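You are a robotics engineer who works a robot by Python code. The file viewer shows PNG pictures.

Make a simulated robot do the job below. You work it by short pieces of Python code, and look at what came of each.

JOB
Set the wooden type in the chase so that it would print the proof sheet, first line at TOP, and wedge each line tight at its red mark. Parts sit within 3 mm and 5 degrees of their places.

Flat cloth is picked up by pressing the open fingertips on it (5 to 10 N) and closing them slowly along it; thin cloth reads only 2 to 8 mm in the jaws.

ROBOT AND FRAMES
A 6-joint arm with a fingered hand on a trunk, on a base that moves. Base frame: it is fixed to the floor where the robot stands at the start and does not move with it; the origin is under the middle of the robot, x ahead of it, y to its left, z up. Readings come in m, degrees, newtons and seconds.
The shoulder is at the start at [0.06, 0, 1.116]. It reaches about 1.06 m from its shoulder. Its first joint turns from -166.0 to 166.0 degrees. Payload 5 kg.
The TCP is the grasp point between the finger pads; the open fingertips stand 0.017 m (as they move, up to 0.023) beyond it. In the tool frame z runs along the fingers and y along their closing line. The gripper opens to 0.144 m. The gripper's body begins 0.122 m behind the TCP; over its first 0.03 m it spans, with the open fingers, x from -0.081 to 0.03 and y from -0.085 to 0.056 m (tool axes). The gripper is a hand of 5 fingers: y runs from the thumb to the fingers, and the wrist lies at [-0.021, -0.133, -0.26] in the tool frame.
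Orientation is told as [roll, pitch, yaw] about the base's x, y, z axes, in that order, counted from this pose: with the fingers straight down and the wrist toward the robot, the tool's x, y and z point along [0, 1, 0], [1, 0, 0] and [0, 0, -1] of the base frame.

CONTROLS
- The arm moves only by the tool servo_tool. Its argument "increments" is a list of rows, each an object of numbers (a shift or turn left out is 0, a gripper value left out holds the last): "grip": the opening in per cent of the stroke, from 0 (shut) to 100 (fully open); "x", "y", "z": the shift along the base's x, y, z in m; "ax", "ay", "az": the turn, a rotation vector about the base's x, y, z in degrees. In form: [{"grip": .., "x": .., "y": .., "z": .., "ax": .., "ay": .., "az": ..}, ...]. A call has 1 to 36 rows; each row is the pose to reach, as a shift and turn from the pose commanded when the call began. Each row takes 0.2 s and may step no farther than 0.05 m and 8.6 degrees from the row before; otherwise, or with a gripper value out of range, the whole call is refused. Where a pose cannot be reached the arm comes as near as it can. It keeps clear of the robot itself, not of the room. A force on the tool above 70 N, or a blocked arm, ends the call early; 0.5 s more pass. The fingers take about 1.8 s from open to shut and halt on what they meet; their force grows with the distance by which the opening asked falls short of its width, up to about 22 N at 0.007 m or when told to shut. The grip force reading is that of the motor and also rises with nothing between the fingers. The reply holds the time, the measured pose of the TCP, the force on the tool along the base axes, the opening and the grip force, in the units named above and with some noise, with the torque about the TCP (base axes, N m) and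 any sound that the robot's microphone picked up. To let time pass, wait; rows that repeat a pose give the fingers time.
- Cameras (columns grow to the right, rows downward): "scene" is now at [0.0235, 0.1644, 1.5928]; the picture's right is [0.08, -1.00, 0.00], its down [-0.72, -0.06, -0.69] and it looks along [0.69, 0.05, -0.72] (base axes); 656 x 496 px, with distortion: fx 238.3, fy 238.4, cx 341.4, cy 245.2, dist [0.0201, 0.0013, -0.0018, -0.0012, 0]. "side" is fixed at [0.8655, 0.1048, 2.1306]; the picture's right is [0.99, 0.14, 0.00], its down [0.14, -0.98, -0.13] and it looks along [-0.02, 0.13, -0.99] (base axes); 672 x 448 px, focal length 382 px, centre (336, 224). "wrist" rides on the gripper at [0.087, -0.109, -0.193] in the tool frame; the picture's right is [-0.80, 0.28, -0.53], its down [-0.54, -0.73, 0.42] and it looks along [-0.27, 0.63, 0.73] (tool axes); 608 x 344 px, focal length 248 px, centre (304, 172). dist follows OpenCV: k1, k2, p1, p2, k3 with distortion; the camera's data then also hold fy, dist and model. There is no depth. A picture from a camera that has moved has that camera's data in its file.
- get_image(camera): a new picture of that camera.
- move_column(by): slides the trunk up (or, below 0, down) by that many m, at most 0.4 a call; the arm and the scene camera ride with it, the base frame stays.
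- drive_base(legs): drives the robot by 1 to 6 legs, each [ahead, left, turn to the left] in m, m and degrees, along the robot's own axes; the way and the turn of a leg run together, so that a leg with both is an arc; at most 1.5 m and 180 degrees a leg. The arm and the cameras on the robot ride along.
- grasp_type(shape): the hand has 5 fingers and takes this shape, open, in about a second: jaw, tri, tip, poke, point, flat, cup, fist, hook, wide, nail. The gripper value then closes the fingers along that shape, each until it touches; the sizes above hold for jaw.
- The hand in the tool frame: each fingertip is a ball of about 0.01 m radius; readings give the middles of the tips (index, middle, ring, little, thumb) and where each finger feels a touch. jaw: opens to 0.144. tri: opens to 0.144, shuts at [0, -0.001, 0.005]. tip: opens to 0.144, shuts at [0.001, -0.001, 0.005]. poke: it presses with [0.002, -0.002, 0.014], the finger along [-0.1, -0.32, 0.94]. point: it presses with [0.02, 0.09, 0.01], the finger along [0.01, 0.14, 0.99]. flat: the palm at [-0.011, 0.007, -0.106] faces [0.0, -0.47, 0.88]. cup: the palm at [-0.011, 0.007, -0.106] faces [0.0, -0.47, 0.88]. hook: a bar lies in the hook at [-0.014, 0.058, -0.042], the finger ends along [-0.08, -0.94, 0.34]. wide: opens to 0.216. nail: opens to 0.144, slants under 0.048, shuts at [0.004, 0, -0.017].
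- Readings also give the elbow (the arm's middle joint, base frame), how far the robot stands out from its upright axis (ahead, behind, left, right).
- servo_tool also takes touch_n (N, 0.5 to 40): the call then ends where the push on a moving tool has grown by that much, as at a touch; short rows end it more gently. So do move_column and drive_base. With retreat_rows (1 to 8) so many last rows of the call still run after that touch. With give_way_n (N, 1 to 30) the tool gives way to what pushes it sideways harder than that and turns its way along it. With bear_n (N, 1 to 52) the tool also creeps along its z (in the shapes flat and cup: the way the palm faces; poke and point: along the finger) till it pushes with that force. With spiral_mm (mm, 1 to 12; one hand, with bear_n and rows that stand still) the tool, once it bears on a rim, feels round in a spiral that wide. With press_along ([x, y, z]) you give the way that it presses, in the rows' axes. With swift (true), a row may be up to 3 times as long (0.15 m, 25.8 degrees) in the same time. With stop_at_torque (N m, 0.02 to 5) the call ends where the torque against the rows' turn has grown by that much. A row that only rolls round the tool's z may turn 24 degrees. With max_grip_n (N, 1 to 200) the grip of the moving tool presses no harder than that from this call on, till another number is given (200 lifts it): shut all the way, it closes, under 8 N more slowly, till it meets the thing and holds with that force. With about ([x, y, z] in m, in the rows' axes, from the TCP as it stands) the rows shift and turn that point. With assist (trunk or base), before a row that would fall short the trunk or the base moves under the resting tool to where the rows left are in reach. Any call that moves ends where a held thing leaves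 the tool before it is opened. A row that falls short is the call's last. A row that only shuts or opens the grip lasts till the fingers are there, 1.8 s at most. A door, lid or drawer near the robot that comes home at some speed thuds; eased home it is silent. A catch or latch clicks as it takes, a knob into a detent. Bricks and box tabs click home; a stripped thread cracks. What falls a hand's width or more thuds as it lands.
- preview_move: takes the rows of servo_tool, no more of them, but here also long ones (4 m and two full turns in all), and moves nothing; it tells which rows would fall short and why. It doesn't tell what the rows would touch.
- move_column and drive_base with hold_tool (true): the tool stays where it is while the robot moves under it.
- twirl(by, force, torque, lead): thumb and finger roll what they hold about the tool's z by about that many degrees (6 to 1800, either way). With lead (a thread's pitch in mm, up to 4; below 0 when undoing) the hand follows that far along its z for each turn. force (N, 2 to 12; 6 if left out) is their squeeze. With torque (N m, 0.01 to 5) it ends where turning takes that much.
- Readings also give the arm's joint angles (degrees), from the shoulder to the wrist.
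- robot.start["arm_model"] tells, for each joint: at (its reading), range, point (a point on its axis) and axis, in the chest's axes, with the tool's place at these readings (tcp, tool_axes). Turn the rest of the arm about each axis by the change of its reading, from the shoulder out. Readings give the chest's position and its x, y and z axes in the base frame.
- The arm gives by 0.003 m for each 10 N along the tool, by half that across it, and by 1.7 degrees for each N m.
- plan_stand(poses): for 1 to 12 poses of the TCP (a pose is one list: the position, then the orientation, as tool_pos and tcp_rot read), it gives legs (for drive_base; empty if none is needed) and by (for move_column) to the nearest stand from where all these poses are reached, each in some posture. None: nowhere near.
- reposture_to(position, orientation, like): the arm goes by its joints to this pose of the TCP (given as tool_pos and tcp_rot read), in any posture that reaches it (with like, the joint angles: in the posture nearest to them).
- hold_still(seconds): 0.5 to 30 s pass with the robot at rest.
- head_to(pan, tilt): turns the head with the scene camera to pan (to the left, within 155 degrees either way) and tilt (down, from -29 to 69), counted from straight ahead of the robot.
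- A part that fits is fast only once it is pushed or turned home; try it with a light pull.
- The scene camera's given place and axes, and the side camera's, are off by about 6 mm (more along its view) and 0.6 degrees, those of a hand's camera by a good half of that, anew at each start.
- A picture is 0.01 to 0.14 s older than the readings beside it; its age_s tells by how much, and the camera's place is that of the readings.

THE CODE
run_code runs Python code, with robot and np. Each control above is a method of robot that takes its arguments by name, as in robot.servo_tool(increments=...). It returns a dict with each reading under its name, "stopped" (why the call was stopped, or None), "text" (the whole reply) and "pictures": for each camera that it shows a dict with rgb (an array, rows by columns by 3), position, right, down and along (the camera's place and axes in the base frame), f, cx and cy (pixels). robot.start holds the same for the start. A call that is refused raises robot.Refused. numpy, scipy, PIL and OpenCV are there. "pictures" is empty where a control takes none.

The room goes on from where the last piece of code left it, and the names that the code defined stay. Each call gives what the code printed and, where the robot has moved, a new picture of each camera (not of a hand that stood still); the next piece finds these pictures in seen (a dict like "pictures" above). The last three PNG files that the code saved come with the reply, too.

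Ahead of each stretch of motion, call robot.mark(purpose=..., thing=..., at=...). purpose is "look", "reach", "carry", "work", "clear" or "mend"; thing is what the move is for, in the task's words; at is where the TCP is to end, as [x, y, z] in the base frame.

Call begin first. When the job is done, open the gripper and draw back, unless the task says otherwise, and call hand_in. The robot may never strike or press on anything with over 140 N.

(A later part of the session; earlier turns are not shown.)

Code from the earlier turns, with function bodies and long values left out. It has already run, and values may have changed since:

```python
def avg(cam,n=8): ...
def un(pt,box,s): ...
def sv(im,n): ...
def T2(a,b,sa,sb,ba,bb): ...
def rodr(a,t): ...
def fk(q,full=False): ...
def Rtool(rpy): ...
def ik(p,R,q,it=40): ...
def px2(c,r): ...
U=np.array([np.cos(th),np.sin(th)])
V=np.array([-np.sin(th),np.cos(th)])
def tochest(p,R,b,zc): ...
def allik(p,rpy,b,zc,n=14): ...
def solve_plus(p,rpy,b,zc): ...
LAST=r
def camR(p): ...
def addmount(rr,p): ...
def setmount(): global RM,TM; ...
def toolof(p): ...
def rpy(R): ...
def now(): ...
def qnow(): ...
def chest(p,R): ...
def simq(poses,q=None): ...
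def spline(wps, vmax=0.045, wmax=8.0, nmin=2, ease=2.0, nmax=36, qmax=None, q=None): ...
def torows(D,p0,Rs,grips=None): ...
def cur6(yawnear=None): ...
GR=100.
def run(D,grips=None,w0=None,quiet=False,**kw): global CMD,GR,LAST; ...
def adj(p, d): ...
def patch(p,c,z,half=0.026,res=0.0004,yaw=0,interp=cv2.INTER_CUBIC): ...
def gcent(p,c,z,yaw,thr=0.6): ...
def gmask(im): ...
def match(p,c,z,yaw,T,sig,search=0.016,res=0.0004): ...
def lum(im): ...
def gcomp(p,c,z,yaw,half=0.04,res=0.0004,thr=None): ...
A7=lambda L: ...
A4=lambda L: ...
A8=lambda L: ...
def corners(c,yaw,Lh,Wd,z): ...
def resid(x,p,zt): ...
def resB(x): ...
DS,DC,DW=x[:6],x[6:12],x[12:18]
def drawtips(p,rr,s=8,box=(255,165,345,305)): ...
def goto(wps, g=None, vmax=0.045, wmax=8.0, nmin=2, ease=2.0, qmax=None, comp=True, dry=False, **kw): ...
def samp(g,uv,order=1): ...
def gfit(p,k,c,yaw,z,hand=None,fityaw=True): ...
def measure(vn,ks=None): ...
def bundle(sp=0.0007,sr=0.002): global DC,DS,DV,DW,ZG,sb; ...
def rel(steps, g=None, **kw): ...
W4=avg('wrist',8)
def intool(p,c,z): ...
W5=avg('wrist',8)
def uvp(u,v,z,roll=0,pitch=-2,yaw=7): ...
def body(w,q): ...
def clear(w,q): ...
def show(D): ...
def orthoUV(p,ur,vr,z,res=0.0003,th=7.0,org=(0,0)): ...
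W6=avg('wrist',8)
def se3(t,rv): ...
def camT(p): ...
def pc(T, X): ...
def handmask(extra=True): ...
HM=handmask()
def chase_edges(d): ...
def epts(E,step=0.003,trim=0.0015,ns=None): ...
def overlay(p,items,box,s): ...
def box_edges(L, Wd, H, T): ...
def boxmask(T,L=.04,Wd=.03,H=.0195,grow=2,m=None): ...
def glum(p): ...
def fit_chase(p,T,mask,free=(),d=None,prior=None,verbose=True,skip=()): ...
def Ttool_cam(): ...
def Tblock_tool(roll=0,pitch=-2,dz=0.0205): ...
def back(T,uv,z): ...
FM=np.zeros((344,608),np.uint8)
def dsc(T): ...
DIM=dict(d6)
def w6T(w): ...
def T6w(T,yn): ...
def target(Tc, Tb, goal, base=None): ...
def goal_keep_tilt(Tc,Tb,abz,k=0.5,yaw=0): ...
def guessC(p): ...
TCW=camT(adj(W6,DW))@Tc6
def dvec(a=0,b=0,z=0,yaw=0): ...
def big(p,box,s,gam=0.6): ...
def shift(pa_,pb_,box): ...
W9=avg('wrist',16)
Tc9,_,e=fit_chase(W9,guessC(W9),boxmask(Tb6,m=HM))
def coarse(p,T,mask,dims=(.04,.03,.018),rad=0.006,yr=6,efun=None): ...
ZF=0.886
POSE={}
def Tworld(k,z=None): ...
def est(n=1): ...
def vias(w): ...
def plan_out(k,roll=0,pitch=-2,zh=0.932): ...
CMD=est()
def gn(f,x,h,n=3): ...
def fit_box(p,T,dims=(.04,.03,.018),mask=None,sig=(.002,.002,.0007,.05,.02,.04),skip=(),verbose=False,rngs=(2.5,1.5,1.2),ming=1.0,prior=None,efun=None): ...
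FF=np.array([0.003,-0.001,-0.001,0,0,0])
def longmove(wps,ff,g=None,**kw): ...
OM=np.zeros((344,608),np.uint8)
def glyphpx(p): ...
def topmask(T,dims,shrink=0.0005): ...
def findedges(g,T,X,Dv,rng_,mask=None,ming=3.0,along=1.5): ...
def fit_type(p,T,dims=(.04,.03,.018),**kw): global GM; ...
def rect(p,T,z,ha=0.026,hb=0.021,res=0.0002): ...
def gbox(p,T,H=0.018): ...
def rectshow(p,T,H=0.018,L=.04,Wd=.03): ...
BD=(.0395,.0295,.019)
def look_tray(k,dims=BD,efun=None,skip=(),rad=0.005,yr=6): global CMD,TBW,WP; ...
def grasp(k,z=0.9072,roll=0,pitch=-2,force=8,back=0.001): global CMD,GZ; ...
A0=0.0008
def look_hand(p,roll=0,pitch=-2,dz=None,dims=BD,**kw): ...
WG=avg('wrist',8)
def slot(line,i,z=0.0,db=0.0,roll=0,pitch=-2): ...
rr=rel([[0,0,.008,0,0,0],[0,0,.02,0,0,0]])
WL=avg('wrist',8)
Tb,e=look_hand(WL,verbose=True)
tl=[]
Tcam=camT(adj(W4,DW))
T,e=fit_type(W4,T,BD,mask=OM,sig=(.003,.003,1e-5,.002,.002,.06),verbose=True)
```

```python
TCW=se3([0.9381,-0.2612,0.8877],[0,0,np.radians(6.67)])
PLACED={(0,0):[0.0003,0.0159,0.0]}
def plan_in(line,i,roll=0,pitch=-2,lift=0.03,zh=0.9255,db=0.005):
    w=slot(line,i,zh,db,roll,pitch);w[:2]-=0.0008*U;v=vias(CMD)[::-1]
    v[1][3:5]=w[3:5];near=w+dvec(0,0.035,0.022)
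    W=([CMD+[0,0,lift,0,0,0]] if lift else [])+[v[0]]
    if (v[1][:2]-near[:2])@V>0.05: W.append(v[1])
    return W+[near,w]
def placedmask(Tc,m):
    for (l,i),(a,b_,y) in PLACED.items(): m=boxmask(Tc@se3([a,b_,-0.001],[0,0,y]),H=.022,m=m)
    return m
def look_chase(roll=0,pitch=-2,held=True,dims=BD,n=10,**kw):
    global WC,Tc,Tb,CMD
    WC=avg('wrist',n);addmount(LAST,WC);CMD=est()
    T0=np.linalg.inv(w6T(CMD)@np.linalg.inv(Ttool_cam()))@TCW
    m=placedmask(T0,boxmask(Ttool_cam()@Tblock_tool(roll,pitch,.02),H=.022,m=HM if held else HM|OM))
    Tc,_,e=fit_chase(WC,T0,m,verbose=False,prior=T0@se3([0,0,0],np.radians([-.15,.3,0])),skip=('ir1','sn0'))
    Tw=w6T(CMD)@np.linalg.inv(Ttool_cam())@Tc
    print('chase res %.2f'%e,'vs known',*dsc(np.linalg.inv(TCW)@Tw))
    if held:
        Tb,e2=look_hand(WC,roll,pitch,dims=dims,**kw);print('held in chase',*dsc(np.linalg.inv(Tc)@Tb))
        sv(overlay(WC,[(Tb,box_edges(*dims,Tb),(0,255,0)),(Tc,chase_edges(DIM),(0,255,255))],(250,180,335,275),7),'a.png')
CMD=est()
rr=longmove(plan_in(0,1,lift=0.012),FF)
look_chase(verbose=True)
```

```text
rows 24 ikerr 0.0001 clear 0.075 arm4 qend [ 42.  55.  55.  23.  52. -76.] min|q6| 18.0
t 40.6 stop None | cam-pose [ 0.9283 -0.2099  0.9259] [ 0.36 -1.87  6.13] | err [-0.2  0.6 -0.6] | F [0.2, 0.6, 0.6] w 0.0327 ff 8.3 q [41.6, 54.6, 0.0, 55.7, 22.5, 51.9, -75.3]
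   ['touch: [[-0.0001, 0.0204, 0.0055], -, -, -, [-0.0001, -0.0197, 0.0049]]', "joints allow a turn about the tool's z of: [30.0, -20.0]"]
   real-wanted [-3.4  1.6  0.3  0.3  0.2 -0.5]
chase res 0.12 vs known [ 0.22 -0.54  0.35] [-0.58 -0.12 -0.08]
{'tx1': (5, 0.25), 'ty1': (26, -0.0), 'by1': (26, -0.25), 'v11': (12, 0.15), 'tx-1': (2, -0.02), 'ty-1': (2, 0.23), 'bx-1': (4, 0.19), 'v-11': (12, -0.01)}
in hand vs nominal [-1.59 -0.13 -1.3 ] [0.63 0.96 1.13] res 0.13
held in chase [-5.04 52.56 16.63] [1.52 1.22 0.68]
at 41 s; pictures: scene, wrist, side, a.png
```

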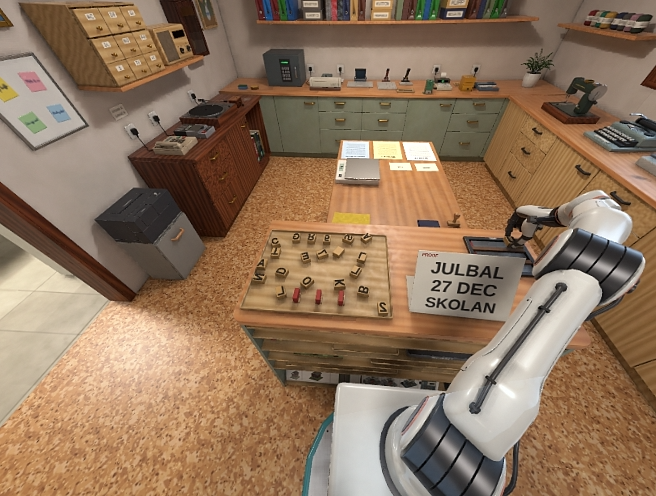

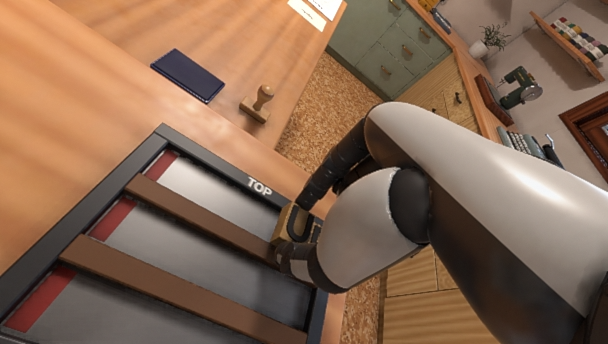

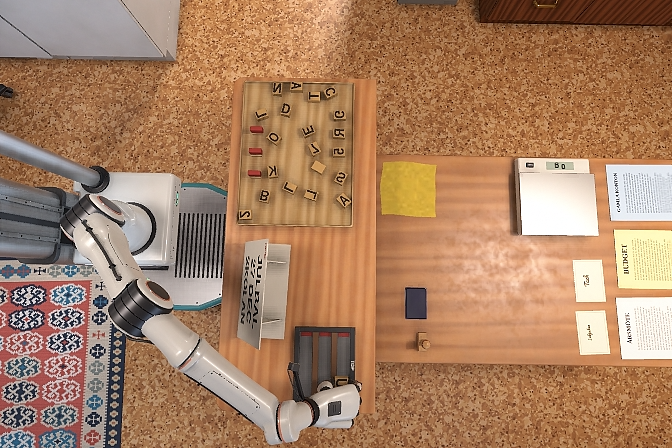

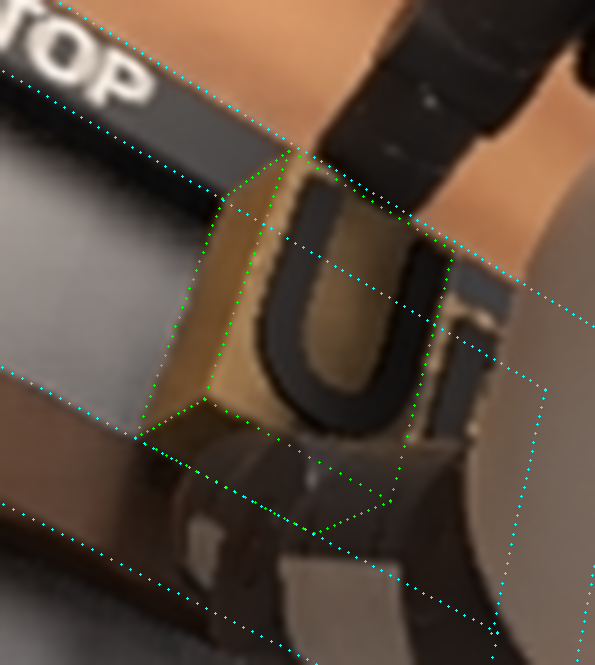

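```python
FF=np.array([0.001,0,-0.0005,0,0,0])
def look_hand(p,roll=0,pitch=-2,dz=None,dims=BD,**kw):
    # across the pinch the fingers fix the place; the height follows from the picture
    dz=GZ-ZF-0.001 if dz is None else dz
    Tn=Ttool_cam()@Tblock_tool(roll,pitch,dz)@se3([A0-0.0008,0,0],[0,0,0])
    T,e=fit_type(p,Tn,dims,mask=FM,sig=(.00015,.002,.002,.02,.012,.04),**kw)
    print('in hand vs nominal',*dsc(np.linalg.inv(Tn)@T),'res',round(e,2));return T,e
A0=0.0005
look_chase(verbose=True)
def insert(line,i,db=0.0018,zend=0.001,da=0.0,k=0.5,tn=2.0,ztop=0.011):
    global CMD
    cur=(np.linalg.inv(Tc)@Tb)[:3,3];b0=(PLACED[line,i-1][1]+0.03 if i else 0.015)+db
    t=target(Tc,Tb,goal_keep_tilt(Tc,Tb,[-0.058*line+da,b0,cur[2]],k));d=t-CMD;print('   shift',np.round(d*[1e3,1e3,1e3,1,1,1],1))
    zs=[cur[2]-(cur[2]-ztop)*0.3,cur[2]-(cur[2]-ztop)*0.7,ztop]+list(np.arange(ztop-0.0015,zend,-0.0015))
    fr=[0.7,1,1]+[1]*20
    D=[CMD+d*f+[0,0,z-cur[2],0,0,0] for z,f in zip(zs,fr)]
    return run(np.array(D),touch_n=tn)
rr=insert(0,1)
look_chase(verbose=True)
```

```text
chase res 0.12 vs known [ 0.22 -0.54  0.36] [-0.59 -0.11 -0.08]
{'tx1': (6, -0.02), 'ty1': (26, -0.04), 'by1': (26, -0.18), 'v11': (12, 0.23), 'tx-1': (2, -0.12), 'ty-1': (2, 0.01), 'bx-1': (4, 0.34), 'v-11': (12, 0.01)}
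in hand vs nominal [-0.21 -0.8  -3.03] [0.53 0.49 1.31] res 0.14
held in chase [-3.98 51.91 14.88] [1.41 0.74 0.86]
   shift [ 4.3 -3.5  0.  -0.7 -0.4 -0.8]
t 42.7 stop None | cam-pose [ 0.9321 -0.2113  0.9147] [-0.33 -2.39  5.7 ] | err [-0.2  1.9  1.7] | F [0.4, 0.3, 0.6] w 0.0348 ff 8.2 q [41.5, 55.5, 0.0, 55.8, 23.7, 49.7, -75.4]
   ['touch: [[0.0, 0.0214, 0.0055], -, -, -, [0.0, -0.0193, 0.0036]]', "joints allow a turn about the tool's z of: [20.0, -20.0]"]
chase res 0.11 vs known [ 0.34  0.02 -0.49] [-0.28  0.08 -0.01]
{'ty1': (26, 0.1), 'by1': (26, -0.16), 'v11': (12, 0.0), 'tx-1': (3, -0.16), 'ty-1': (1, 0.45), 'bx-1': (4, 0.22), 'v-11': (12, -0.0)}
in hand vs nominal [-0.24 -0.55 -1.82] [-0.91  0.85  0.01] res 0.14
held in chase [ 0.18 48.53  5.29] [-0.99  0.42 -1.01]
at 43 s; pictures: scene, wrist, side, a.png
```

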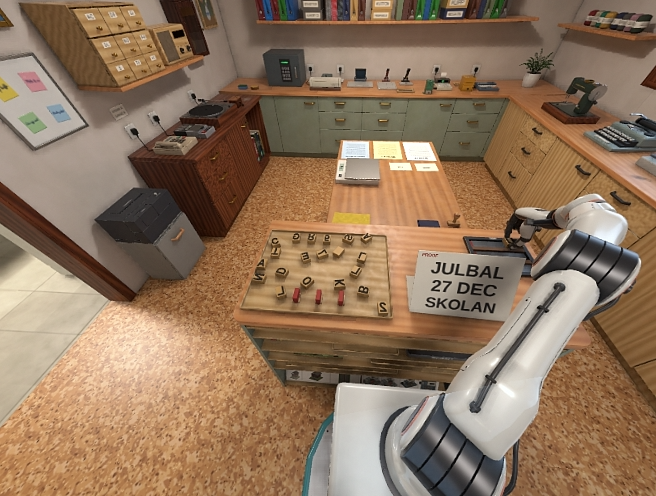

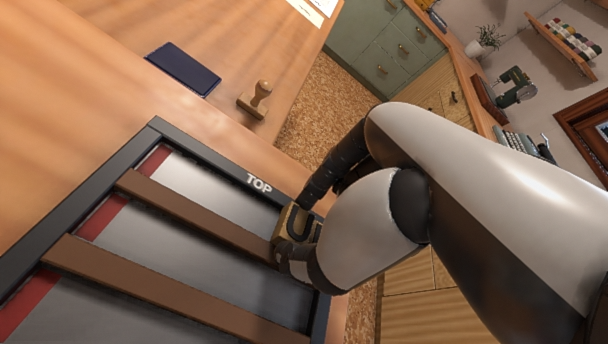

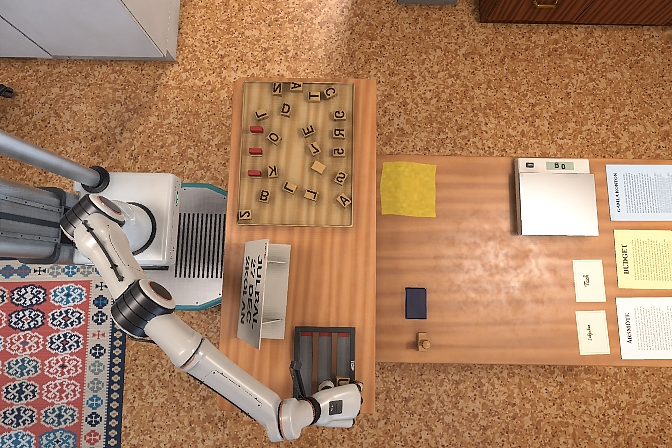

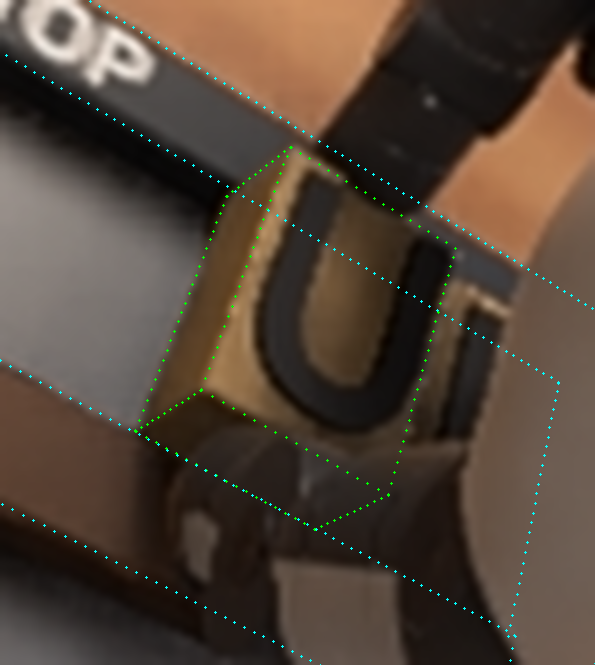

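```python
Wprev=WC;Tprev=np.linalg.inv(Tc)@Ttool_cam()
rr=rel([dvec(0,-0.0005*min(i+1,2),-z,0.3) for i,z in enumerate((.001,.002,.003,.004,.005))],touch_n=2.0)
look_chase(verbose=True);print('tool in chase',dsc(np.linalg.inv(Tc)@Ttool_cam())[0],'before',dsc(Tprev)[0],'J at touch',dsc(np.linalg.inv(Tc9)@Ttool_cam())[0],shift(Wprev,WC,(286,212,308,240)))
```

```text
t 43.9 stop stopped in row 3: the force on the tool changed by as much as was asked; the commanded pose now lies on the row's line, as far along as the tool got | cam-pose [ 0.9316 -0.2128  0.9136] [-0.42 -2.24  5.74] | err [-1.   0.4  4.2] | F [0.5, 0.0, -0.4] w 0.0348 ff 8.1 q [41.5, 55.8, 0.0, 55.4, 23.6, 49.8, -75.4]
   ['touch: [[0.0001, 0.0211, 0.0065], -, -, -, [0.0002, -0.019, 0.0046]]', "joints allow a turn about the tool's z of: [20.0, -20.0]", "stopped in row 3: the force on the tool changed by as much as was asked; the commanded pose now lies on the row's line, as far along as the tool got"]
chase res 0.11 vs known [-0.77  0.19 -0.09] [-0.37  0.17 -0.02]
{'ty1': (25, 0.13), 'by1': (26, -0.11), 'v11': (8, -0.05), 'tx-1': (4, -0.13), 'bx-1': (3, 0.22), 'v-11': (12, -0.06)}
in hand vs nominal [-0.2  -0.26 -0.62] [-1.19  0.68 -0.05] res 0.14
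held in chase [ 0.8  48.01  5.2 ] [-1.23  0.29 -1.04]
tool in chase [ 0.36 48.29 26.21] before [-0.24 49.12 27.5 ] J at touch [-0.59 17.38 25.01] [ 0.3691 -0.6136]
at 44 s; pictures: scene, wrist, side, a.png
```

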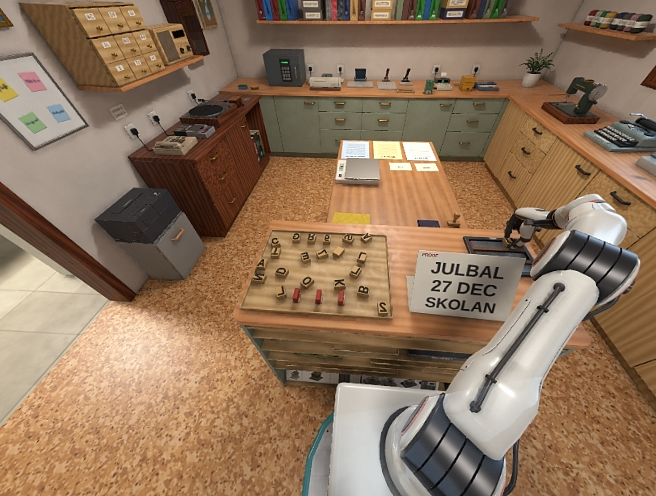

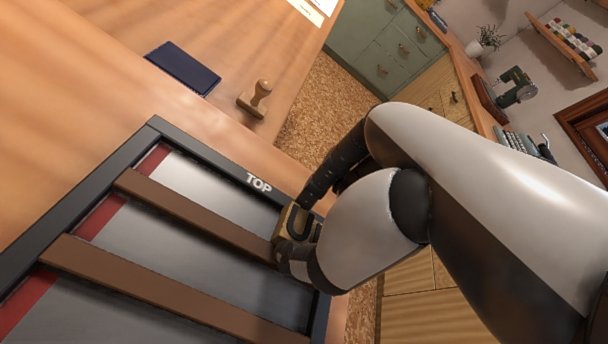

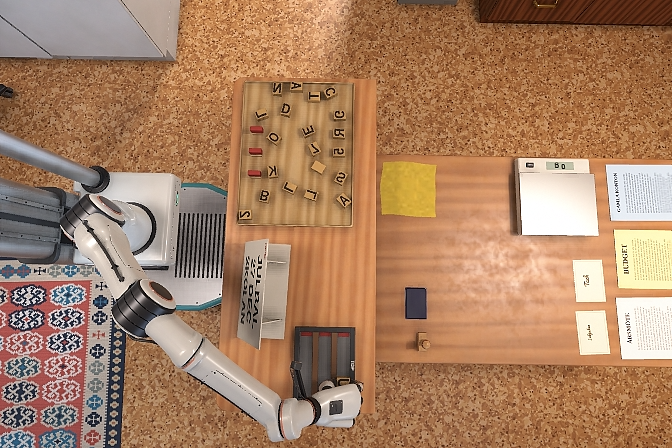

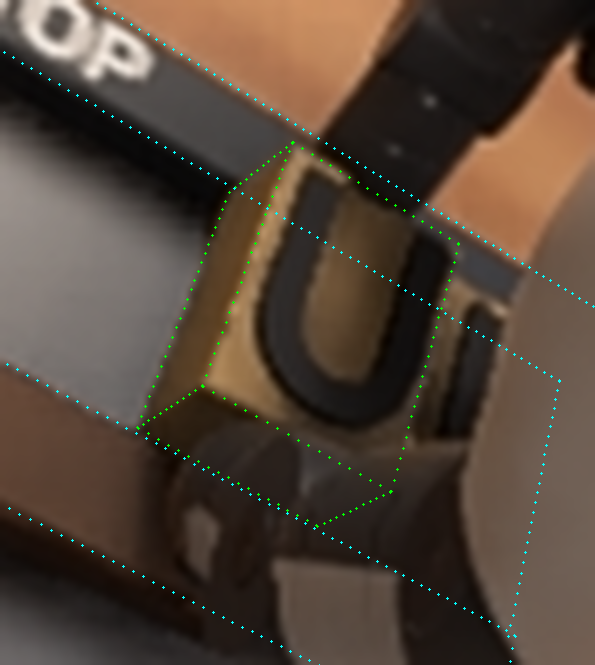

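```python
WC2=avg('wrist',24)
sv(np.hstack([big(Wprev,(258,190,298,270),11),big(WC2,(258,190,298,270),11),big(W9,(258,190,298,270),11)]),'a.png')
print(LAST['fingertips'],LAST['tool_pos'],LAST['wrist_torque'])
for nm,bx in dict(thumb=(290,255,325,275),nail=(275,258,286,272),index=(303,185,318,200),corner=(268,240,284,254)).items(): print(nm,shift(Wprev,WC2,bx))
```

```text
[[-0.0002, 0.0281, 0.0058], [-0.0114, -0.0031, -0.0839], [-0.0361, -0.006, -0.0935], [-0.0537, -0.0066, -0.0999], [0.0014, -0.0279, 0.0037]] [0.9329, -0.2131, 0.9133] [-0.03, -0.02, 0.0]
thumb [-0.0267 -0.1512]
Traceback (most recent call last):
  File "code48", line 5, in <module>
    for nm,bx in dict(thumb=(290,255,325,275),nail=(275,258,286,272),index=(303,185,318,200),corner=(268,240,284,254)).items(): print(nm,shift(Wprev,WC2,bx))
                                                                                                                                         ~~~~~^^^^^^^^^^^^^^
  File "code34", line 10, in shift
    M=np.eye(2,3,dtype=np.float32);_,M=cv2.findTransformECC(a,b_,M,cv2.MOTION_TRANSLATION,(3,100,1e-6),None,1);return M[:,2]
                                       ~~~~~~~~~~~~~~~~~~~~^^^^^^^^^^^^^^^^^^^^^^^^^^^^^^^^^^^^^^^^^^^^^^^^^^^
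cv2.error: OpenCV(4.12.0) /io/opencv/modules/video/src/ecc.cpp:574: error: (-7:Iterations do not converge) NaN encountered. in function 'findTransformECC'
at 44 s; pictures: a.png
```

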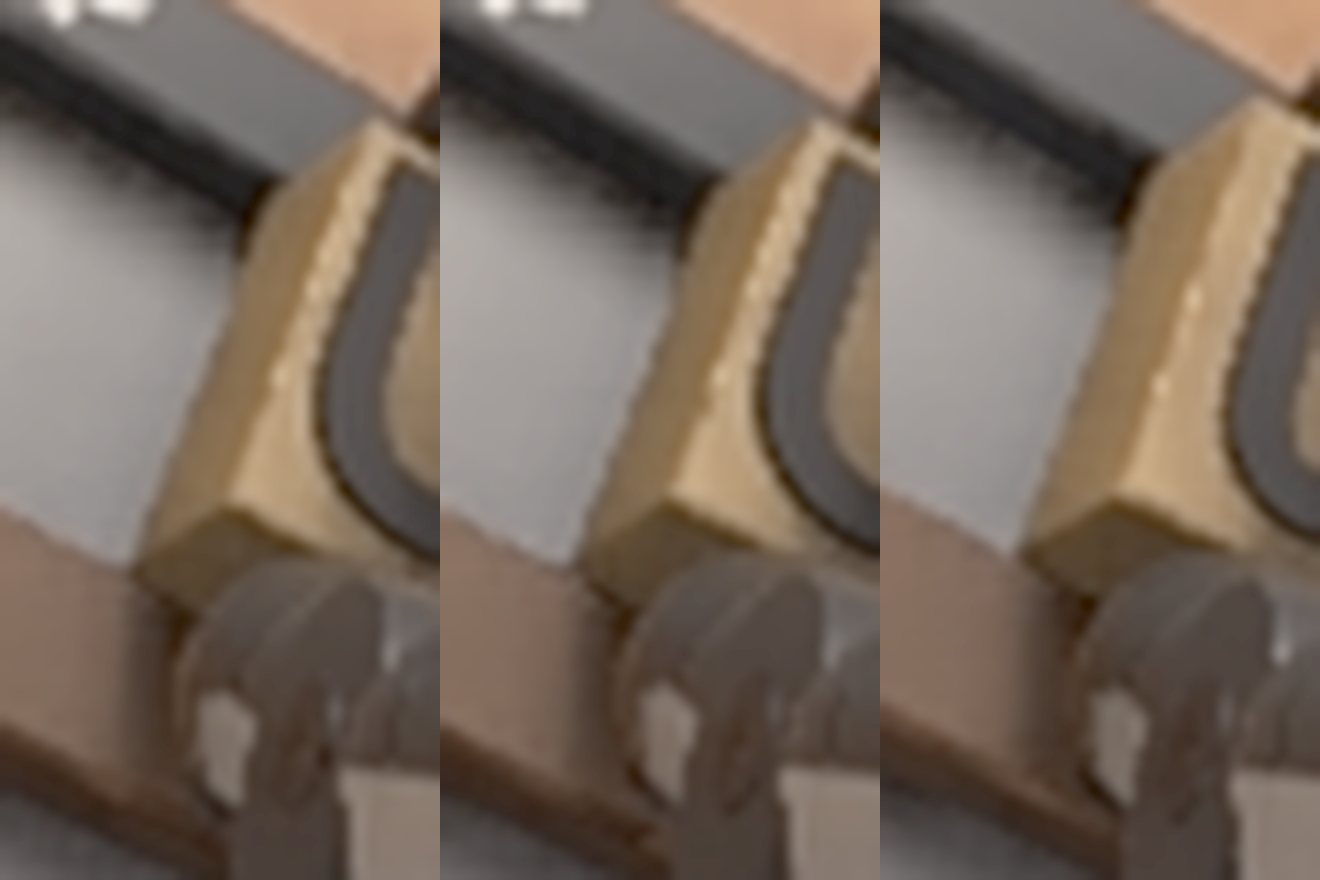

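```python
def release(line,i,gap=0.0001,g=34,da=0.0,dz=0.0002):
    cur=(np.linalg.inv(Tc)@Tb)[:3,3];b0=(PLACED[line,i-1][1]+0.03 if i else 0.015)+gap
    s_=min(0,b0-cur[1]);print('   slide %.1f'%(s_*1e3))
    return rel([dvec(0,s_*.6,dz),dvec(0,s_,dz),dvec(da,s_,dz)],g=[0,0,g])
def look_placed(line,i,roll=0,pitch=-2,dims=BD):
    global Tp
    b0=(PLACED[line,i-1][1]+0.03 if i else 0.015)
    PLACED[line,i]=[-0.058*line,b0+0.0005,0];look_chase(roll,pitch,held=False)
    T0=Tc@se3([-0.058*line,b0+0.0005,-0.001],[0,0,0])
    Tp,e=fit_type(WC,T0,dims,mask=OM|FM,sig=(.0008,.002,.0005,.003,.003,.03),skip=('bx-1','ty-1'),verbose=True)
    t,a=dsc(np.linalg.inv(Tc)@Tp);print('placed',line,i,t,a,'res %.2f'%e);PLACED[line,i]=[t[0]/1e3,t[1]/1e3,np.radians(a[2])]
    sv(np.hstack([big(WC,(250,180,335,275),6),overlay(WC,[(Tp,box_edges(*dims,Tp),(0,255,0)),(Tc,chase_edges(DIM),(0,255,255))],(250,180,335,275),6)]),'a.png')
rr=release(0,1)
look_placed(0,1)
```

```text
slide -2.0
t 45.7 stop None | cam-pose [ 0.9341 -0.215   0.9141] [-0.4  -2.38  5.72] | err [ 1.8 -0.1  0.4] | F [0.0, 1.0, -0.2] w 0.0501 ff 0.0 q [41.6, 56.3, 0.0, 54.7, 23.4, 50.2, -75.4]
   ["joints allow a turn about the tool's z of: [20.0, -20.0]"]
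chase res 0.11 vs known [0.49 0.35 0.17] [-0.25 -0.08  0.  ]
{'ty1': (26, 0.04), 'by1': (26, -0.07), 'v11': (10, 0.19), 'tx-1': (2, -0.02), 'v-11': (10, -0.07)}
placed 0 1 [ 0.23 45.97 -0.89] [ 0.01 -0.03  0.86] res 0.13
at 46 s; pictures: scene, wrist, side, a.png
```

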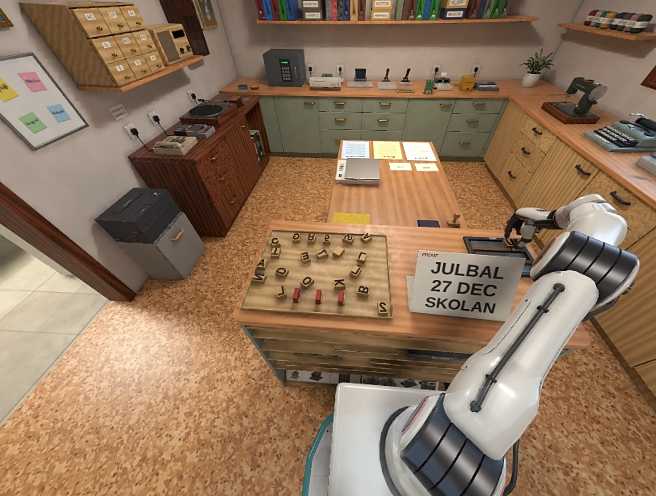

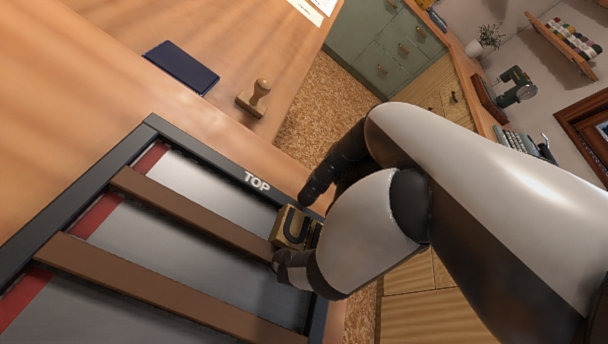

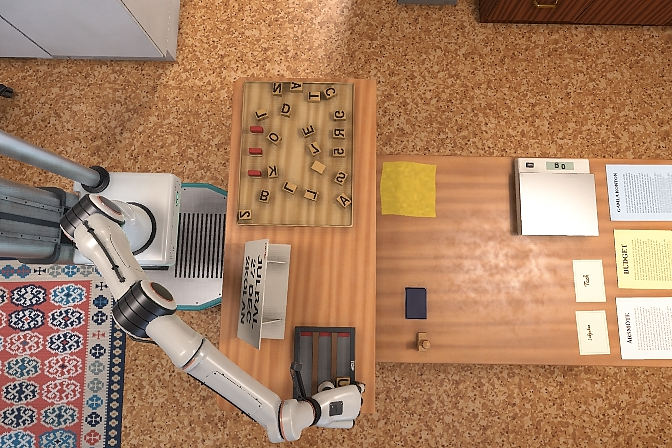

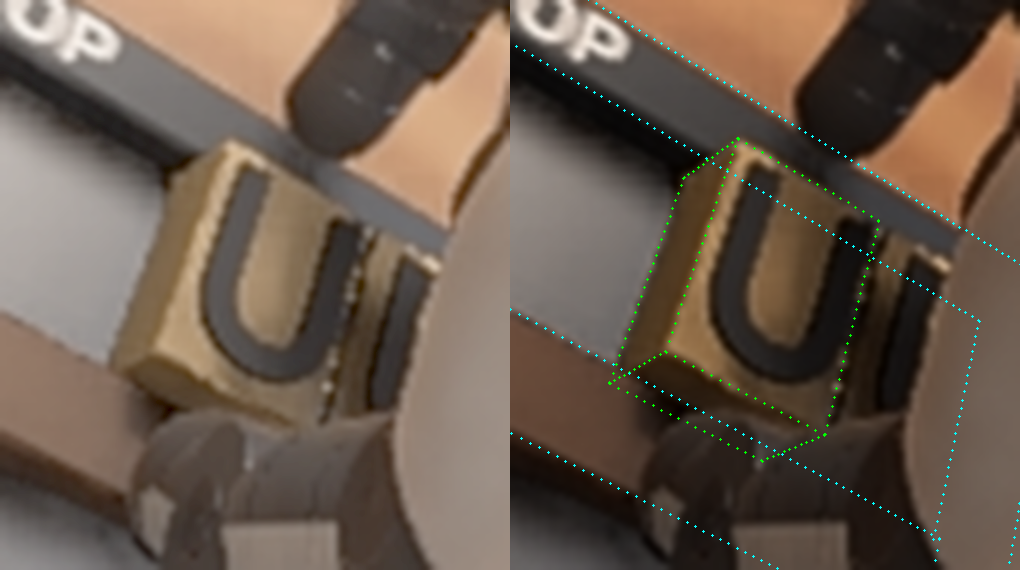

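```python
def sols(w,base=None):
    if base is None: pc_,Rc=chest(w[:3],Rtool(w[3:]))
    else: pc_,Rc=tochest(w[:3],Rtool(w[3:]),base,1.116)
    az=-np.degrees(np.arctan2(pc_[1],pc_[0]-.06));out=[]
    for s in ([-60,70,90],[40,50,-100],[-30,120,160],[20,120,-160],[0,60,0]):
        q,e=ik(pc_,Rc,[az,40,80]+s,40)
        if e<3e-4 and q[4]>0 and not any(np.abs(q-o).max()<3 for o in out): out.append(q)
    return out
fq=lambda L:[np.round(q).astype(int).tolist() for q in L]
print('wrist for roll +10',Rtool([10,0,0])@np.array([-.021,-.133,-.26]))
for roll in(-20,-10,0,10,20):
    print('roll',roll)
    for nm,w in [('l1s4',slot(0,4,.912,roll=roll)),('l2s0',slot(1,0,.912,roll=roll)),('l2s5',slot(1,5,.912,roll=roll)),('l3s0',slot(2,0,.912,roll=roll)),('l3s3',slot(2,3,.912,roll=roll)),('l3s5',slot(2,5,.912,roll=roll)),('l3w',slot(2,5.7,.92,roll=roll))]:
        s=sols(w);print('  ',nm,fq(s),'%.3f %s'%clear(w,s[0]) if s else '')
    print('  ',{k:fq(sols(np.r_[POSE[k][:2],.906,roll,-2,POSE[k][2]])) for k in('A2','L3','L1','S','N','D','E','2','C','A1','K','O')})
```

```text
wrist for roll +10 [-0.133  -0.0658  0.2524]
roll -20
   l1s4 [[29, 39, 86, 15, 14, -55]] 0.066 arm4
   l2s0 [[41, 42, 81, 34, 22, -86]] 0.031 cam
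   l2s5 [[29, 30, 101, 34, 8, -72]] 0.022 arm4
   l3s0 [[45, 36, 91, 47, 21, -102]] -0.014 cam
   l3s3 [[38, 28, 104, 60, 13, -106]] -0.023 cam
   l3s5 [[33, 24, 111, 71, 7, -111]] -0.022 cam
   l3w [[30, 22, 113, 66, 6, -104]] -0.017 cam
   {'A2': [], 'L3': [[-2, 51, 67, -13, 119, 146]], 'L1': [[-61, 21, 116, -80, 47, 72]], 'S': [], 'N': [], 'D': [], 'E': [[-42, 28, 106, -78, 34, 61]], '2': [], 'C': [], 'A1': [[-58, 51, 68, -70, 76, 53]], 'K': [[-8, 12, 130, 55, 50, -167]], 'O': [[-52, 36, 93, -68, 89, 75]]}
roll -10
   l1s4 [[33, 42, 80, 27, 27, -70]] 0.072 arm4
   l2s0 [[44, 47, 72, 30, 37, -86]] 0.042 cam
   l2s5 [[33, 32, 96, 40, 21, -81]] 0.026 arm4
   l3s0 [[48, 40, 83, 38, 36, -96]] 0.016 cam
   l3s3 [[42, 31, 98, 46, 27, -97]] -0.010 cam
   l3s5 [[37, 26, 106, 52, 21, -96]] -0.010 arm4
   l3w [[35, 24, 108, 51, 20, -93]] -0.002 arm4
   {'A2': [], 'L3': [[-6, 53, 61, -22, 124, 152]], 'L1': [[-56, 17, 121, -79, 34, 80]], 'S': [], 'N': [], 'D': [], 'E': [[-37, 26, 108, -68, 21, 60]], '2': [], 'C': [], 'A1': [[-56, 44, 78, -66, 62, 65]], 'K': [[-8, 17, 122, 41, 57, -152]], 'O': [[-52, 29, 103, -66, 76, 89]]}
roll 0
   l1s4 [[36, 46, 73, 30, 40, -75]] 0.080 arm3
   l2s0 [[47, 53, 61, 27, 52, -85]] 0.069 cam
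   l2s5 [[37, 36, 90, 40, 35, -84]] 0.031 arm4
   l3s0 [[51, 46, 74, 32, 50, -93]] 0.053 cam
   l3s3 [[45, 35, 91, 41, 40, -94]] 0.007 cam
   l3s5 [[41, 30, 100, 46, 35, -94]] -0.002 arm4
   l3w [[39, 27, 103, 47, 33, -92]] -0.002 arm4
   {'A2': [], 'L3': [[-9, 57, 54, -32, 131, 156]], 'L1': [[-51, 14, 125, -80, 20, 91]], 'S': [], 'N': [], 'D': [[-49, 65, 40, -73, 142, 97]], 'E': [[-32, 25, 110, -40, 10, 41]], '2': [], 'C': [], 'A1': [[-53, 38, 88, -64, 48, 78]], 'K': [[-8, 22, 113, 30, 67, -142]], 'O': [[-52, 23, 112, -68, 64, 103]]}
roll 10
   l1s4 [[39, 51, 65, 30, 53, -77]] 0.086 arm3
   l2s0 [[49, 61, 48, 24, 68, -84]] 0.101 cam
   l2s5 [[40, 41, 83, 38, 48, -85]] 0.042 cam
   l3s0 [[53, 52, 63, 28, 65, -91]] 0.090 cam
   l3s3 [[48, 41, 83, 37, 54, -92]] 0.021 cam
   l3s5 [[44, 35, 94, 42, 48, -93]] 0.019 cam
   l3w [[42, 32, 97, 43, 46, -92]] 0.008 arm4
   {'A2': [], 'L3': [[-12, 62, 46, -46, 143, 155]], 'L1': [[-45, 13, 129, -105, 7, 124]], 'S': [[-27, 68, 36, -77, 131, 101]], 'N': [[-59, 66, 40, -75, 134, 106]], 'D': [[-53, 60, 50, -70, 129, 115]], 'E': [[-27, 25, 111, 50, 9, -46]], '2': [], 'C': [], 'A1': [[-51, 34, 96, -66, 33, 92]], 'K': [[-9, 29, 105, 21, 77, -135]], 'O': [[-51, 19, 121, -74, 54, 121]]}
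roll 20
   l1s4 [[42, 58, 54, 30, 67, -77]] 0.087 arm3
   l2s0 [[51, 74, 25, 19, 86, -81]] 0.129 arm3
   l2s5 [[43, 46, 76, 37, 61, -85]] 0.046 cam
   l3s0 [[55, 61, 49, 24, 80, -89]] 0.126 cam
   l3s3 [[50, 47, 74, 33, 67, -91]] 0.047 cam
   l3s5 [[47, 40, 86, 39, 60, -92]] 0.025 cam
   l3w [[45, 37, 90, 41, 59, -92]] 0.029 arm4
   {'A2': [], 'L3': [], 'L1': [[-39, 13, 131, 144, 11, -125]], 'S': [[-30, 61, 50, -74, 117, 120]], 'N': [[-62, 61, 50, -74, 123, 123]], 'D': [[-56, 57, 57, -71, 122, 128]], 'E': [[-22, 27, 111, 78, 20, -77]], '2': [], 'C': [], 'A1': [[-48, 31, 104, -79, 20, 117]], 'K': [[-9, 36, 96, 14, 89, -131]], 'O': [[-51, 15, 128, -86, 46, 142]]}
at 46 s; pictures: none, as the robot has not moved
```

```python
def solsall(w,base=None,zc=1.116,n=10):
    if base is None: pc_,Rc=chest(w[:3],Rtool(w[3:]))
    else: pc_,Rc=tochest(w[:3],Rtool(w[3:]),base,zc)
    az=-np.degrees(np.arctan2(pc_[1],pc_[0]-.06));out=[]
    for s in ([-60,70,90],[40,50,-100],[-30,120,160],[20,120,-160],[-110,-120,80],[140,-60,-60],[-10,130,-168],[-20,130,168]):
        q,e=ik(pc_,Rc,[az,50,60]+s,40)
        if e<3e-4 and not any(np.abs(q-o).max()<3 for o in out): out.append(q)
    return out
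for roll in(-35,-25,-15,-5):
    for pitch in(-2,1):
        print('A2',roll,pitch,fq(solsall(np.r_[POSE['A2'][:2],.906,roll,pitch,POSE['A2'][2]])),'place',fq(solsall(slot(0,4,.912,roll=roll,pitch=pitch))))
for vv in(-0.1,0.0,0.25,0.4):
    b=np.r_[0.165*U+vv*V,7]
    print(vv,'A2',[(roll,fq(solsall(np.r_[POSE['A2'][:2],.906,roll,-2,POSE['A2'][2]],b))) for roll in(-25,-10,10)])
for vv in(0.35,0.45,0.55,0.65):
    b=np.r_[0.165*U+vv*V,7]
    print(vv,'C',[(roll,fq(sols(np.r_[POSE['C'][:2],.906,roll,-2,POSE['C'][2]],b))) for roll in(0,10,20)])
for uu,vv in((0.1,0.135),(0.05,0.135),(0.165,0.0),(0.1,0.0)):
    b=np.r_[uu*U+vv*V,7]
    print(uu,vv,'2',[(roll,fq(sols(np.r_[POSE['2'][:2],.906,roll,-2,POSE['2'][2]],b)),fq(sols(slot(1,0,.912,roll=roll),b))) for roll in(-10,0)])
```

```text
A2 -35 -2 [[7, 52, 68, 19, 98, 160], [7, 53, 68, -101, -98, 40]] place [[24, 38, 93, -98, 11, 53], [24, 38, 93, 88, -11, -122]]
A2 -35 1 [[6, 50, 70, 20, 94, 160], [6, 50, 70, -104, -94, 37]] place [[23, 39, 90, -76, 13, 28], [23, 39, 90, 111, -13, -145]]
A2 -25 -2 [[4, 56, 58, 9, 104, 170], [4, 56, 58, -105, -104, 55]] place [[27, 38, 89, -8, 9, -32]]
A2 -25 1 [[3, 54, 61, 10, 100, 171], [3, 54, 61, -109, -100, 52]] place [[27, 39, 86, -14, 14, -30]]
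A2 -15 -2 [[2, 63, 44, -106, -115, 73]] place [[31, 40, 83, 23, 20, -65], [31, 40, 83, -146, -20, 125]]
A2 -15 1 [[1, 60, 49, -110, -110, 69]] place [[30, 41, 80, 13, 25, -57], [30, 42, 80, -155, -25, 135]]
A2 -5 -2 [] place [[34, 44, 77, 29, 34, -73], [34, 44, 77, -134, -34, 124]]
A2 -5 1 [[-2, 71, 27, -104, -129, 93]] place [[34, 45, 73, 21, 37, -67], [34, 45, 73, -140, -37, 132]]
-0.1 A2 [(-25, [[-14, 61, 49, 20, 92, -170], [-14, 61, 49, -106, -92, 65]]), (-10, []), (10, [])]
0.0 A2 [(-25, [[-6, 57, 57, -106, -96, 59]]), (-10, [[-9, 74, 23, -5, 122, -170], [-9, 74, 23, -101, -122, 94]]), (10, [])]
0.25 A2 [(-25, [[14, 61, 50, 0, 116, 160], [14, 61, 50, -103, -116, 57]]), (-10, [[10, 74, 23, -23, 140, 162], [10, 74, 23, -95, -140, 91]]), (10, [])]
0.4 A2 [(-25, []), (-10, []), (10, [])]
0.35 C [(0, []), (10, []), (20, [])]
0.45 C [(0, []), (10, []), (20, [])]
0.55 C [(0, [[-11, 70, 31, -80, 160, 95]]), (10, [[-15, 66, 39, -75, 147, 113]]), (20, [[-18, 65, 43, -76, 141, 125]])]
0.65 C [(0, [[-4, 65, 40, -72, 145, 100]]), (10, [[-7, 61, 49, -69, 134, 117]]), (20, [[-10, 59, 55, -71, 127, 129]])]
0.1 0.135 2 [(-10, [], [[41, 56, 55, 20, 42, -74]]), (0, [], [[44, 65, 40, 18, 59, -75]])]
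0.05 0.135 2 [(-10, [[-13, 3, 141, -100, 17, 93]], [[38, 68, 34, 11, 50, -67]]), (0, [[-5, 2, 141, -152, 3, 152]], [])]
0.165 0.0 2 [(-10, [[-45, -2, 147, -85, 38, 94]], [[35, 34, 94, 40, 23, -82]]), (0, [], [[39, 38, 87, 39, 37, -84]])]
0.1 0.0 2 [(-10, [[-37, 5, 139, -86, 33, 90]], [[32, 42, 80, 26, 26, -68]]), (0, [[-31, 1, 142, -93, 20, 105]], [[35, 46, 74, 30, 39, -73]])]
at 46 s; pictures: none, as the robot has not moved
```

```python
CT=np.array([0,0.00033,0.0048])
def fromc(c,roll,pitch,yaw): return np.r_[np.array(c,float)-Rtool([roll,pitch,yaw])@CT,roll,pitch,yaw]
def contact(w): return w[:3]+Rtool(w[3:])@CT
def Tblock_tool(roll=0,pitch=-2,dz=0.0205):
    R=Rtool([roll,pitch,0]).T;T=np.eye(4);T[:3,:3]=R;T[:3,3]=CT+R@np.array([0,0,-(dz-0.0048)]);return T
def look_hand(p,roll=0,pitch=-2,dz=None,dims=BD,**kw):
    dz=GZ-ZF-0.001 if dz is None else dz
    Tn=Ttool_cam()@Tblock_tool(roll,pitch,dz)
    T,e=fit_type(p,Tn,dims,mask=FM,sig=(.0003,.002,.0008,.02,.012,.04),**kw)
    print('in hand vs nominal',*dsc(np.linalg.inv(Tn)@T),'res',round(e,2));return T,e
def grasp(k,h=0.0148,roll=0,pitch=-2,force=8,off=(0,0)):
    global CMD,GZ,WG
    y=np.radians(POSE[k][2]);o=np.array([[np.cos(y),-np.sin(y)],[np.sin(y),np.cos(y)]])@np.array([off[0]-0.0003,off[1]])
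    t=fromc(np.r_[POSE[k][:2]+o,ZF+h],roll,pitch,POSE[k][2])
    d=t-CMD;fr=[(.6,.2),(1,.55),(1,.87),(1,1)]
    D=[CMD+d*np.r_[a,a,b_,a,a,a] for a,b_ in fr]+[t]
    rr=run(np.array(D),[GR]*4+[0],max_grip_n=force);e_=est();GZ=0.5*(contact(e_)[2]+ZF+h)+0.0048
    print('   at grasp real-wanted',np.round((e_-t)*[1e3,1e3,1e3,1,1,1],1));CMD=0.5*(e_+t);return rr
def plan_out(k,roll=0,pitch=-2,zh=0.927):
    w=fromc(np.r_[POSE[k][:2],zh],roll,pitch,POSE[k][2]);v=vias(w)
    v[0][3]=0.5*(CMD[3]+roll)
    near=w+(v[-1]-w)*np.r_[[0.12]*2,0,0,0,0.08];near[2]=0.958
    W=[CMD+[0,0,0.028,0,0,0]]
    if (v[0][:2]-CMD[:2])@V>0.07: W.append(v[0])
    return W+[v[1],near,w]
def slotw(line,i,zc,db=0.0,roll=0,pitch=-2):
    p=TCW[:3,3]+dvec(-0.058*line,0.0157+0.03*i+db,0)[:3];return fromc(np.r_[p[:2],zc],roll,pitch,6.65)
def plan_in(line,i,roll=0,pitch=-2,lift=0.032,zh=0.9185,db=0.004):
    w=slotw(line,i,zh,db,roll,pitch);v=vias(CMD)[::-1]
    v[1][3:5]=w[3:5];near=w+dvec(0,0.035,0.022)
    W=([CMD+[0,0,lift,0,0,0]] if lift else [])+[v[0]]
    if (v[1][:2]-near[:2])@V>0.05: W.append(v[1])
    return W+[near,w]
def fl(a): return [float(x) for x in a[:3]]
def reach(k,roll=0,pitch=-2,g=38,name=None,wps=None,**kw):
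    global CMD
    robot.mark(purpose='reach',thing=name or 'type '+k[0],at=fl(np.r_[POSE[k][:2],.906]))
    longmove(wps or plan_out(k,roll,pitch),-FF,g=g,**kw)
def carry(k,line,i,roll=0,pitch=-2,name=None,wps=None,**kw):
    robot.mark(purpose='carry',thing=name or 'type '+k[0],at=fl(slotw(line,i,.907,0,roll,pitch)))
    longmove(wps or plan_in(line,i,roll,pitch),FF,**kw)
reach('L1',-10)
look_tray('L1')
```

```text
rows 24 ikerr 0.0001 clear 0.069 arm4 qend [-56.  15. 120. -73.  35.  74.] min|q6| 15.0
t 51.6 stop None | cam-pose [0.5446 0.6025 0.9312] [-9.9  -1.84 30.3 ] | err [-1.7 -2.1 -0. ] | F [-0.1, -0.6, -0.1] w 0.0544 ff 0.0 q [-55.6, 13.9, 0.0, 121.0, -72.8, 34.7, 72.9]
   ["joints allow a turn about the tool's z of: [190.0, -20.0]"]
   real-wanted [-0.4 -1.9 -0.4  0.1  0.2  0.1]
L1 seen at [ 0.5442  0.6027 28.8423] change [-1.9 -1.5 -1.3] res 0.18 glyph (array([-1.2, -1.7]), array([36.4, 26.2]), np.float32(1.83), np.float32(0.33))
at 52 s; pictures: scene, wrist, side, a.png
```

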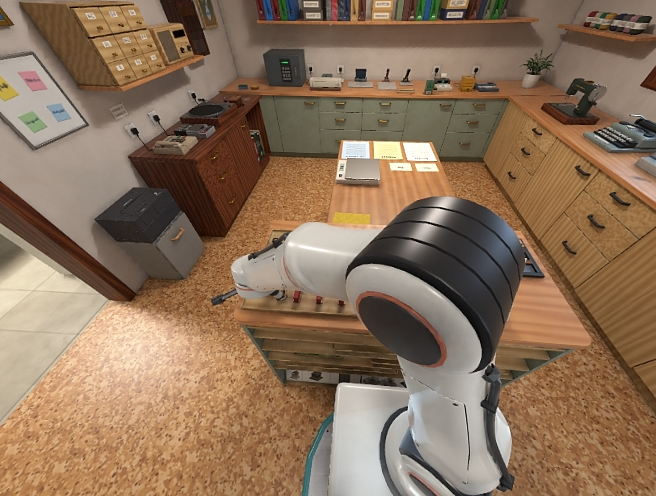

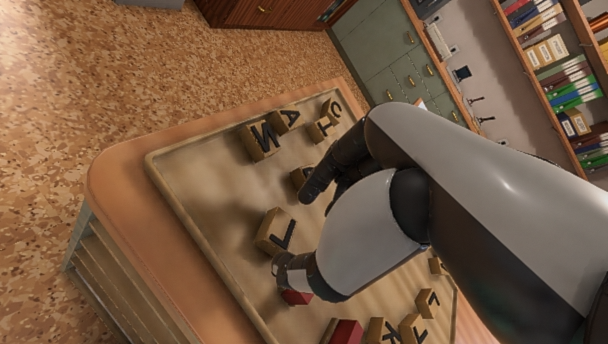

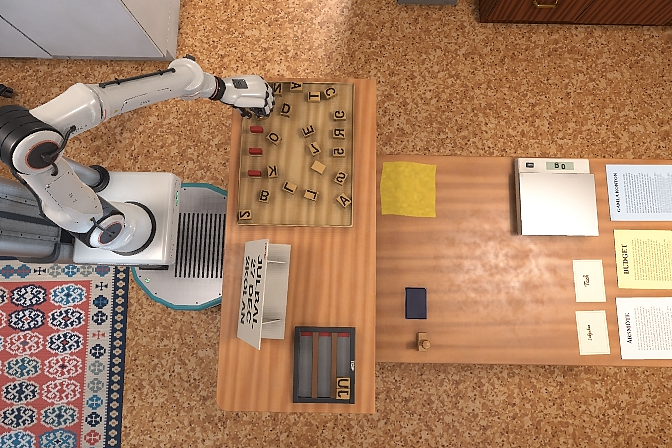

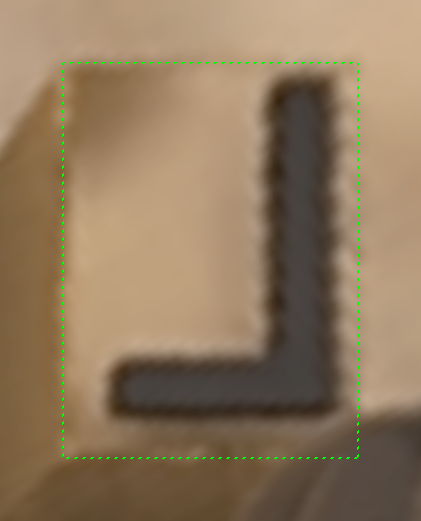

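```python
def held_ok(wmin=0.034):
    w=LAST['grip_width'];print('   tips',LAST['fingertips'][0],LAST['fingertips'][4]);assert wmin<w<0.043 and LAST['finger_force']>5,w
grasp('L1',roll=-10);held_ok()
WG=avg('wrist',6);Tg,_=look_hand(WG,-10)
carry('L1',0,2,-10)
look_chase(-10,verbose=True)
```

```text
t 54.4 stop None | cam-pose [0.545  0.6039 0.9059] [-10.14  -1.98  29.1 ] | err [1.9 0.9 0.3] | F [0.9, 0.7, -0.2] w 0.0368 ff 8.2 q [-56.3, 17.1, 0.0, 121.4, -78.4, 34.7, 80.9]
   ['touch: [[0.0005, 0.0202, 0.0045], -, -, -, [0.0, -0.0196, 0.0036]]', "joints allow a turn about the tool's z of: [190.0, -20.0]"]
   at grasp real-wanted [ 1.5  0.3  0.3 -0.1  0.   0.2]
   tips [-0.0003, 0.0273, 0.006] [-0.0001, -0.0284, 0.0041]
in hand vs nominal [-0.65  0.14 -1.31] [2.13 1.59 0.81] res 0.15
rows 23 ikerr 0.0001 clear 0.070 arm4 qend [ 37.  46.  71.  24.  34. -73.] min|q6| 15.0
t 60.1 stop None | cam-pose [ 0.9264 -0.1808  0.9214] [-10.13  -2.19   6.65] | err [-0.9  0.4 -2.3] | F [-0.3, -0.7, 0.2] w 0.0369 ff 8.4 q [36.7, 46.0, 0.0, 71.7, 24.9, 33.1, -73.1]
   ['touch: [[-0.0006, 0.0209, 0.0047], -, -, -, [0.0004, -0.0193, 0.004]]', "joints allow a turn about the tool's z of: [10.0, -40.0]"]
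   real-wanted [-1.8  0.1 -1.3 -0.2 -0.2 -0. ]
chase res 0.11 vs known [-0.25 -0.24 -0.05] [-0.23  0.18  0.05]
{'tx1': (4, 0.16), 'ty1': (24, -0.54), 'by1': (25, -0.0), 'v11': (11, 0.03), 'tx-1': (2, -0.11), 'bx-1': (5, -0.05), 'v-11': (12, -0.0)}
in hand vs nominal [-0.56  0.02 -1.57] [1.81 0.93 0.28] res 0.15
held in chase [-1.92 80.16 14.35] [1.84 0.56 0.19]
at 60 s; pictures: scene, wrist, side, a.png
```

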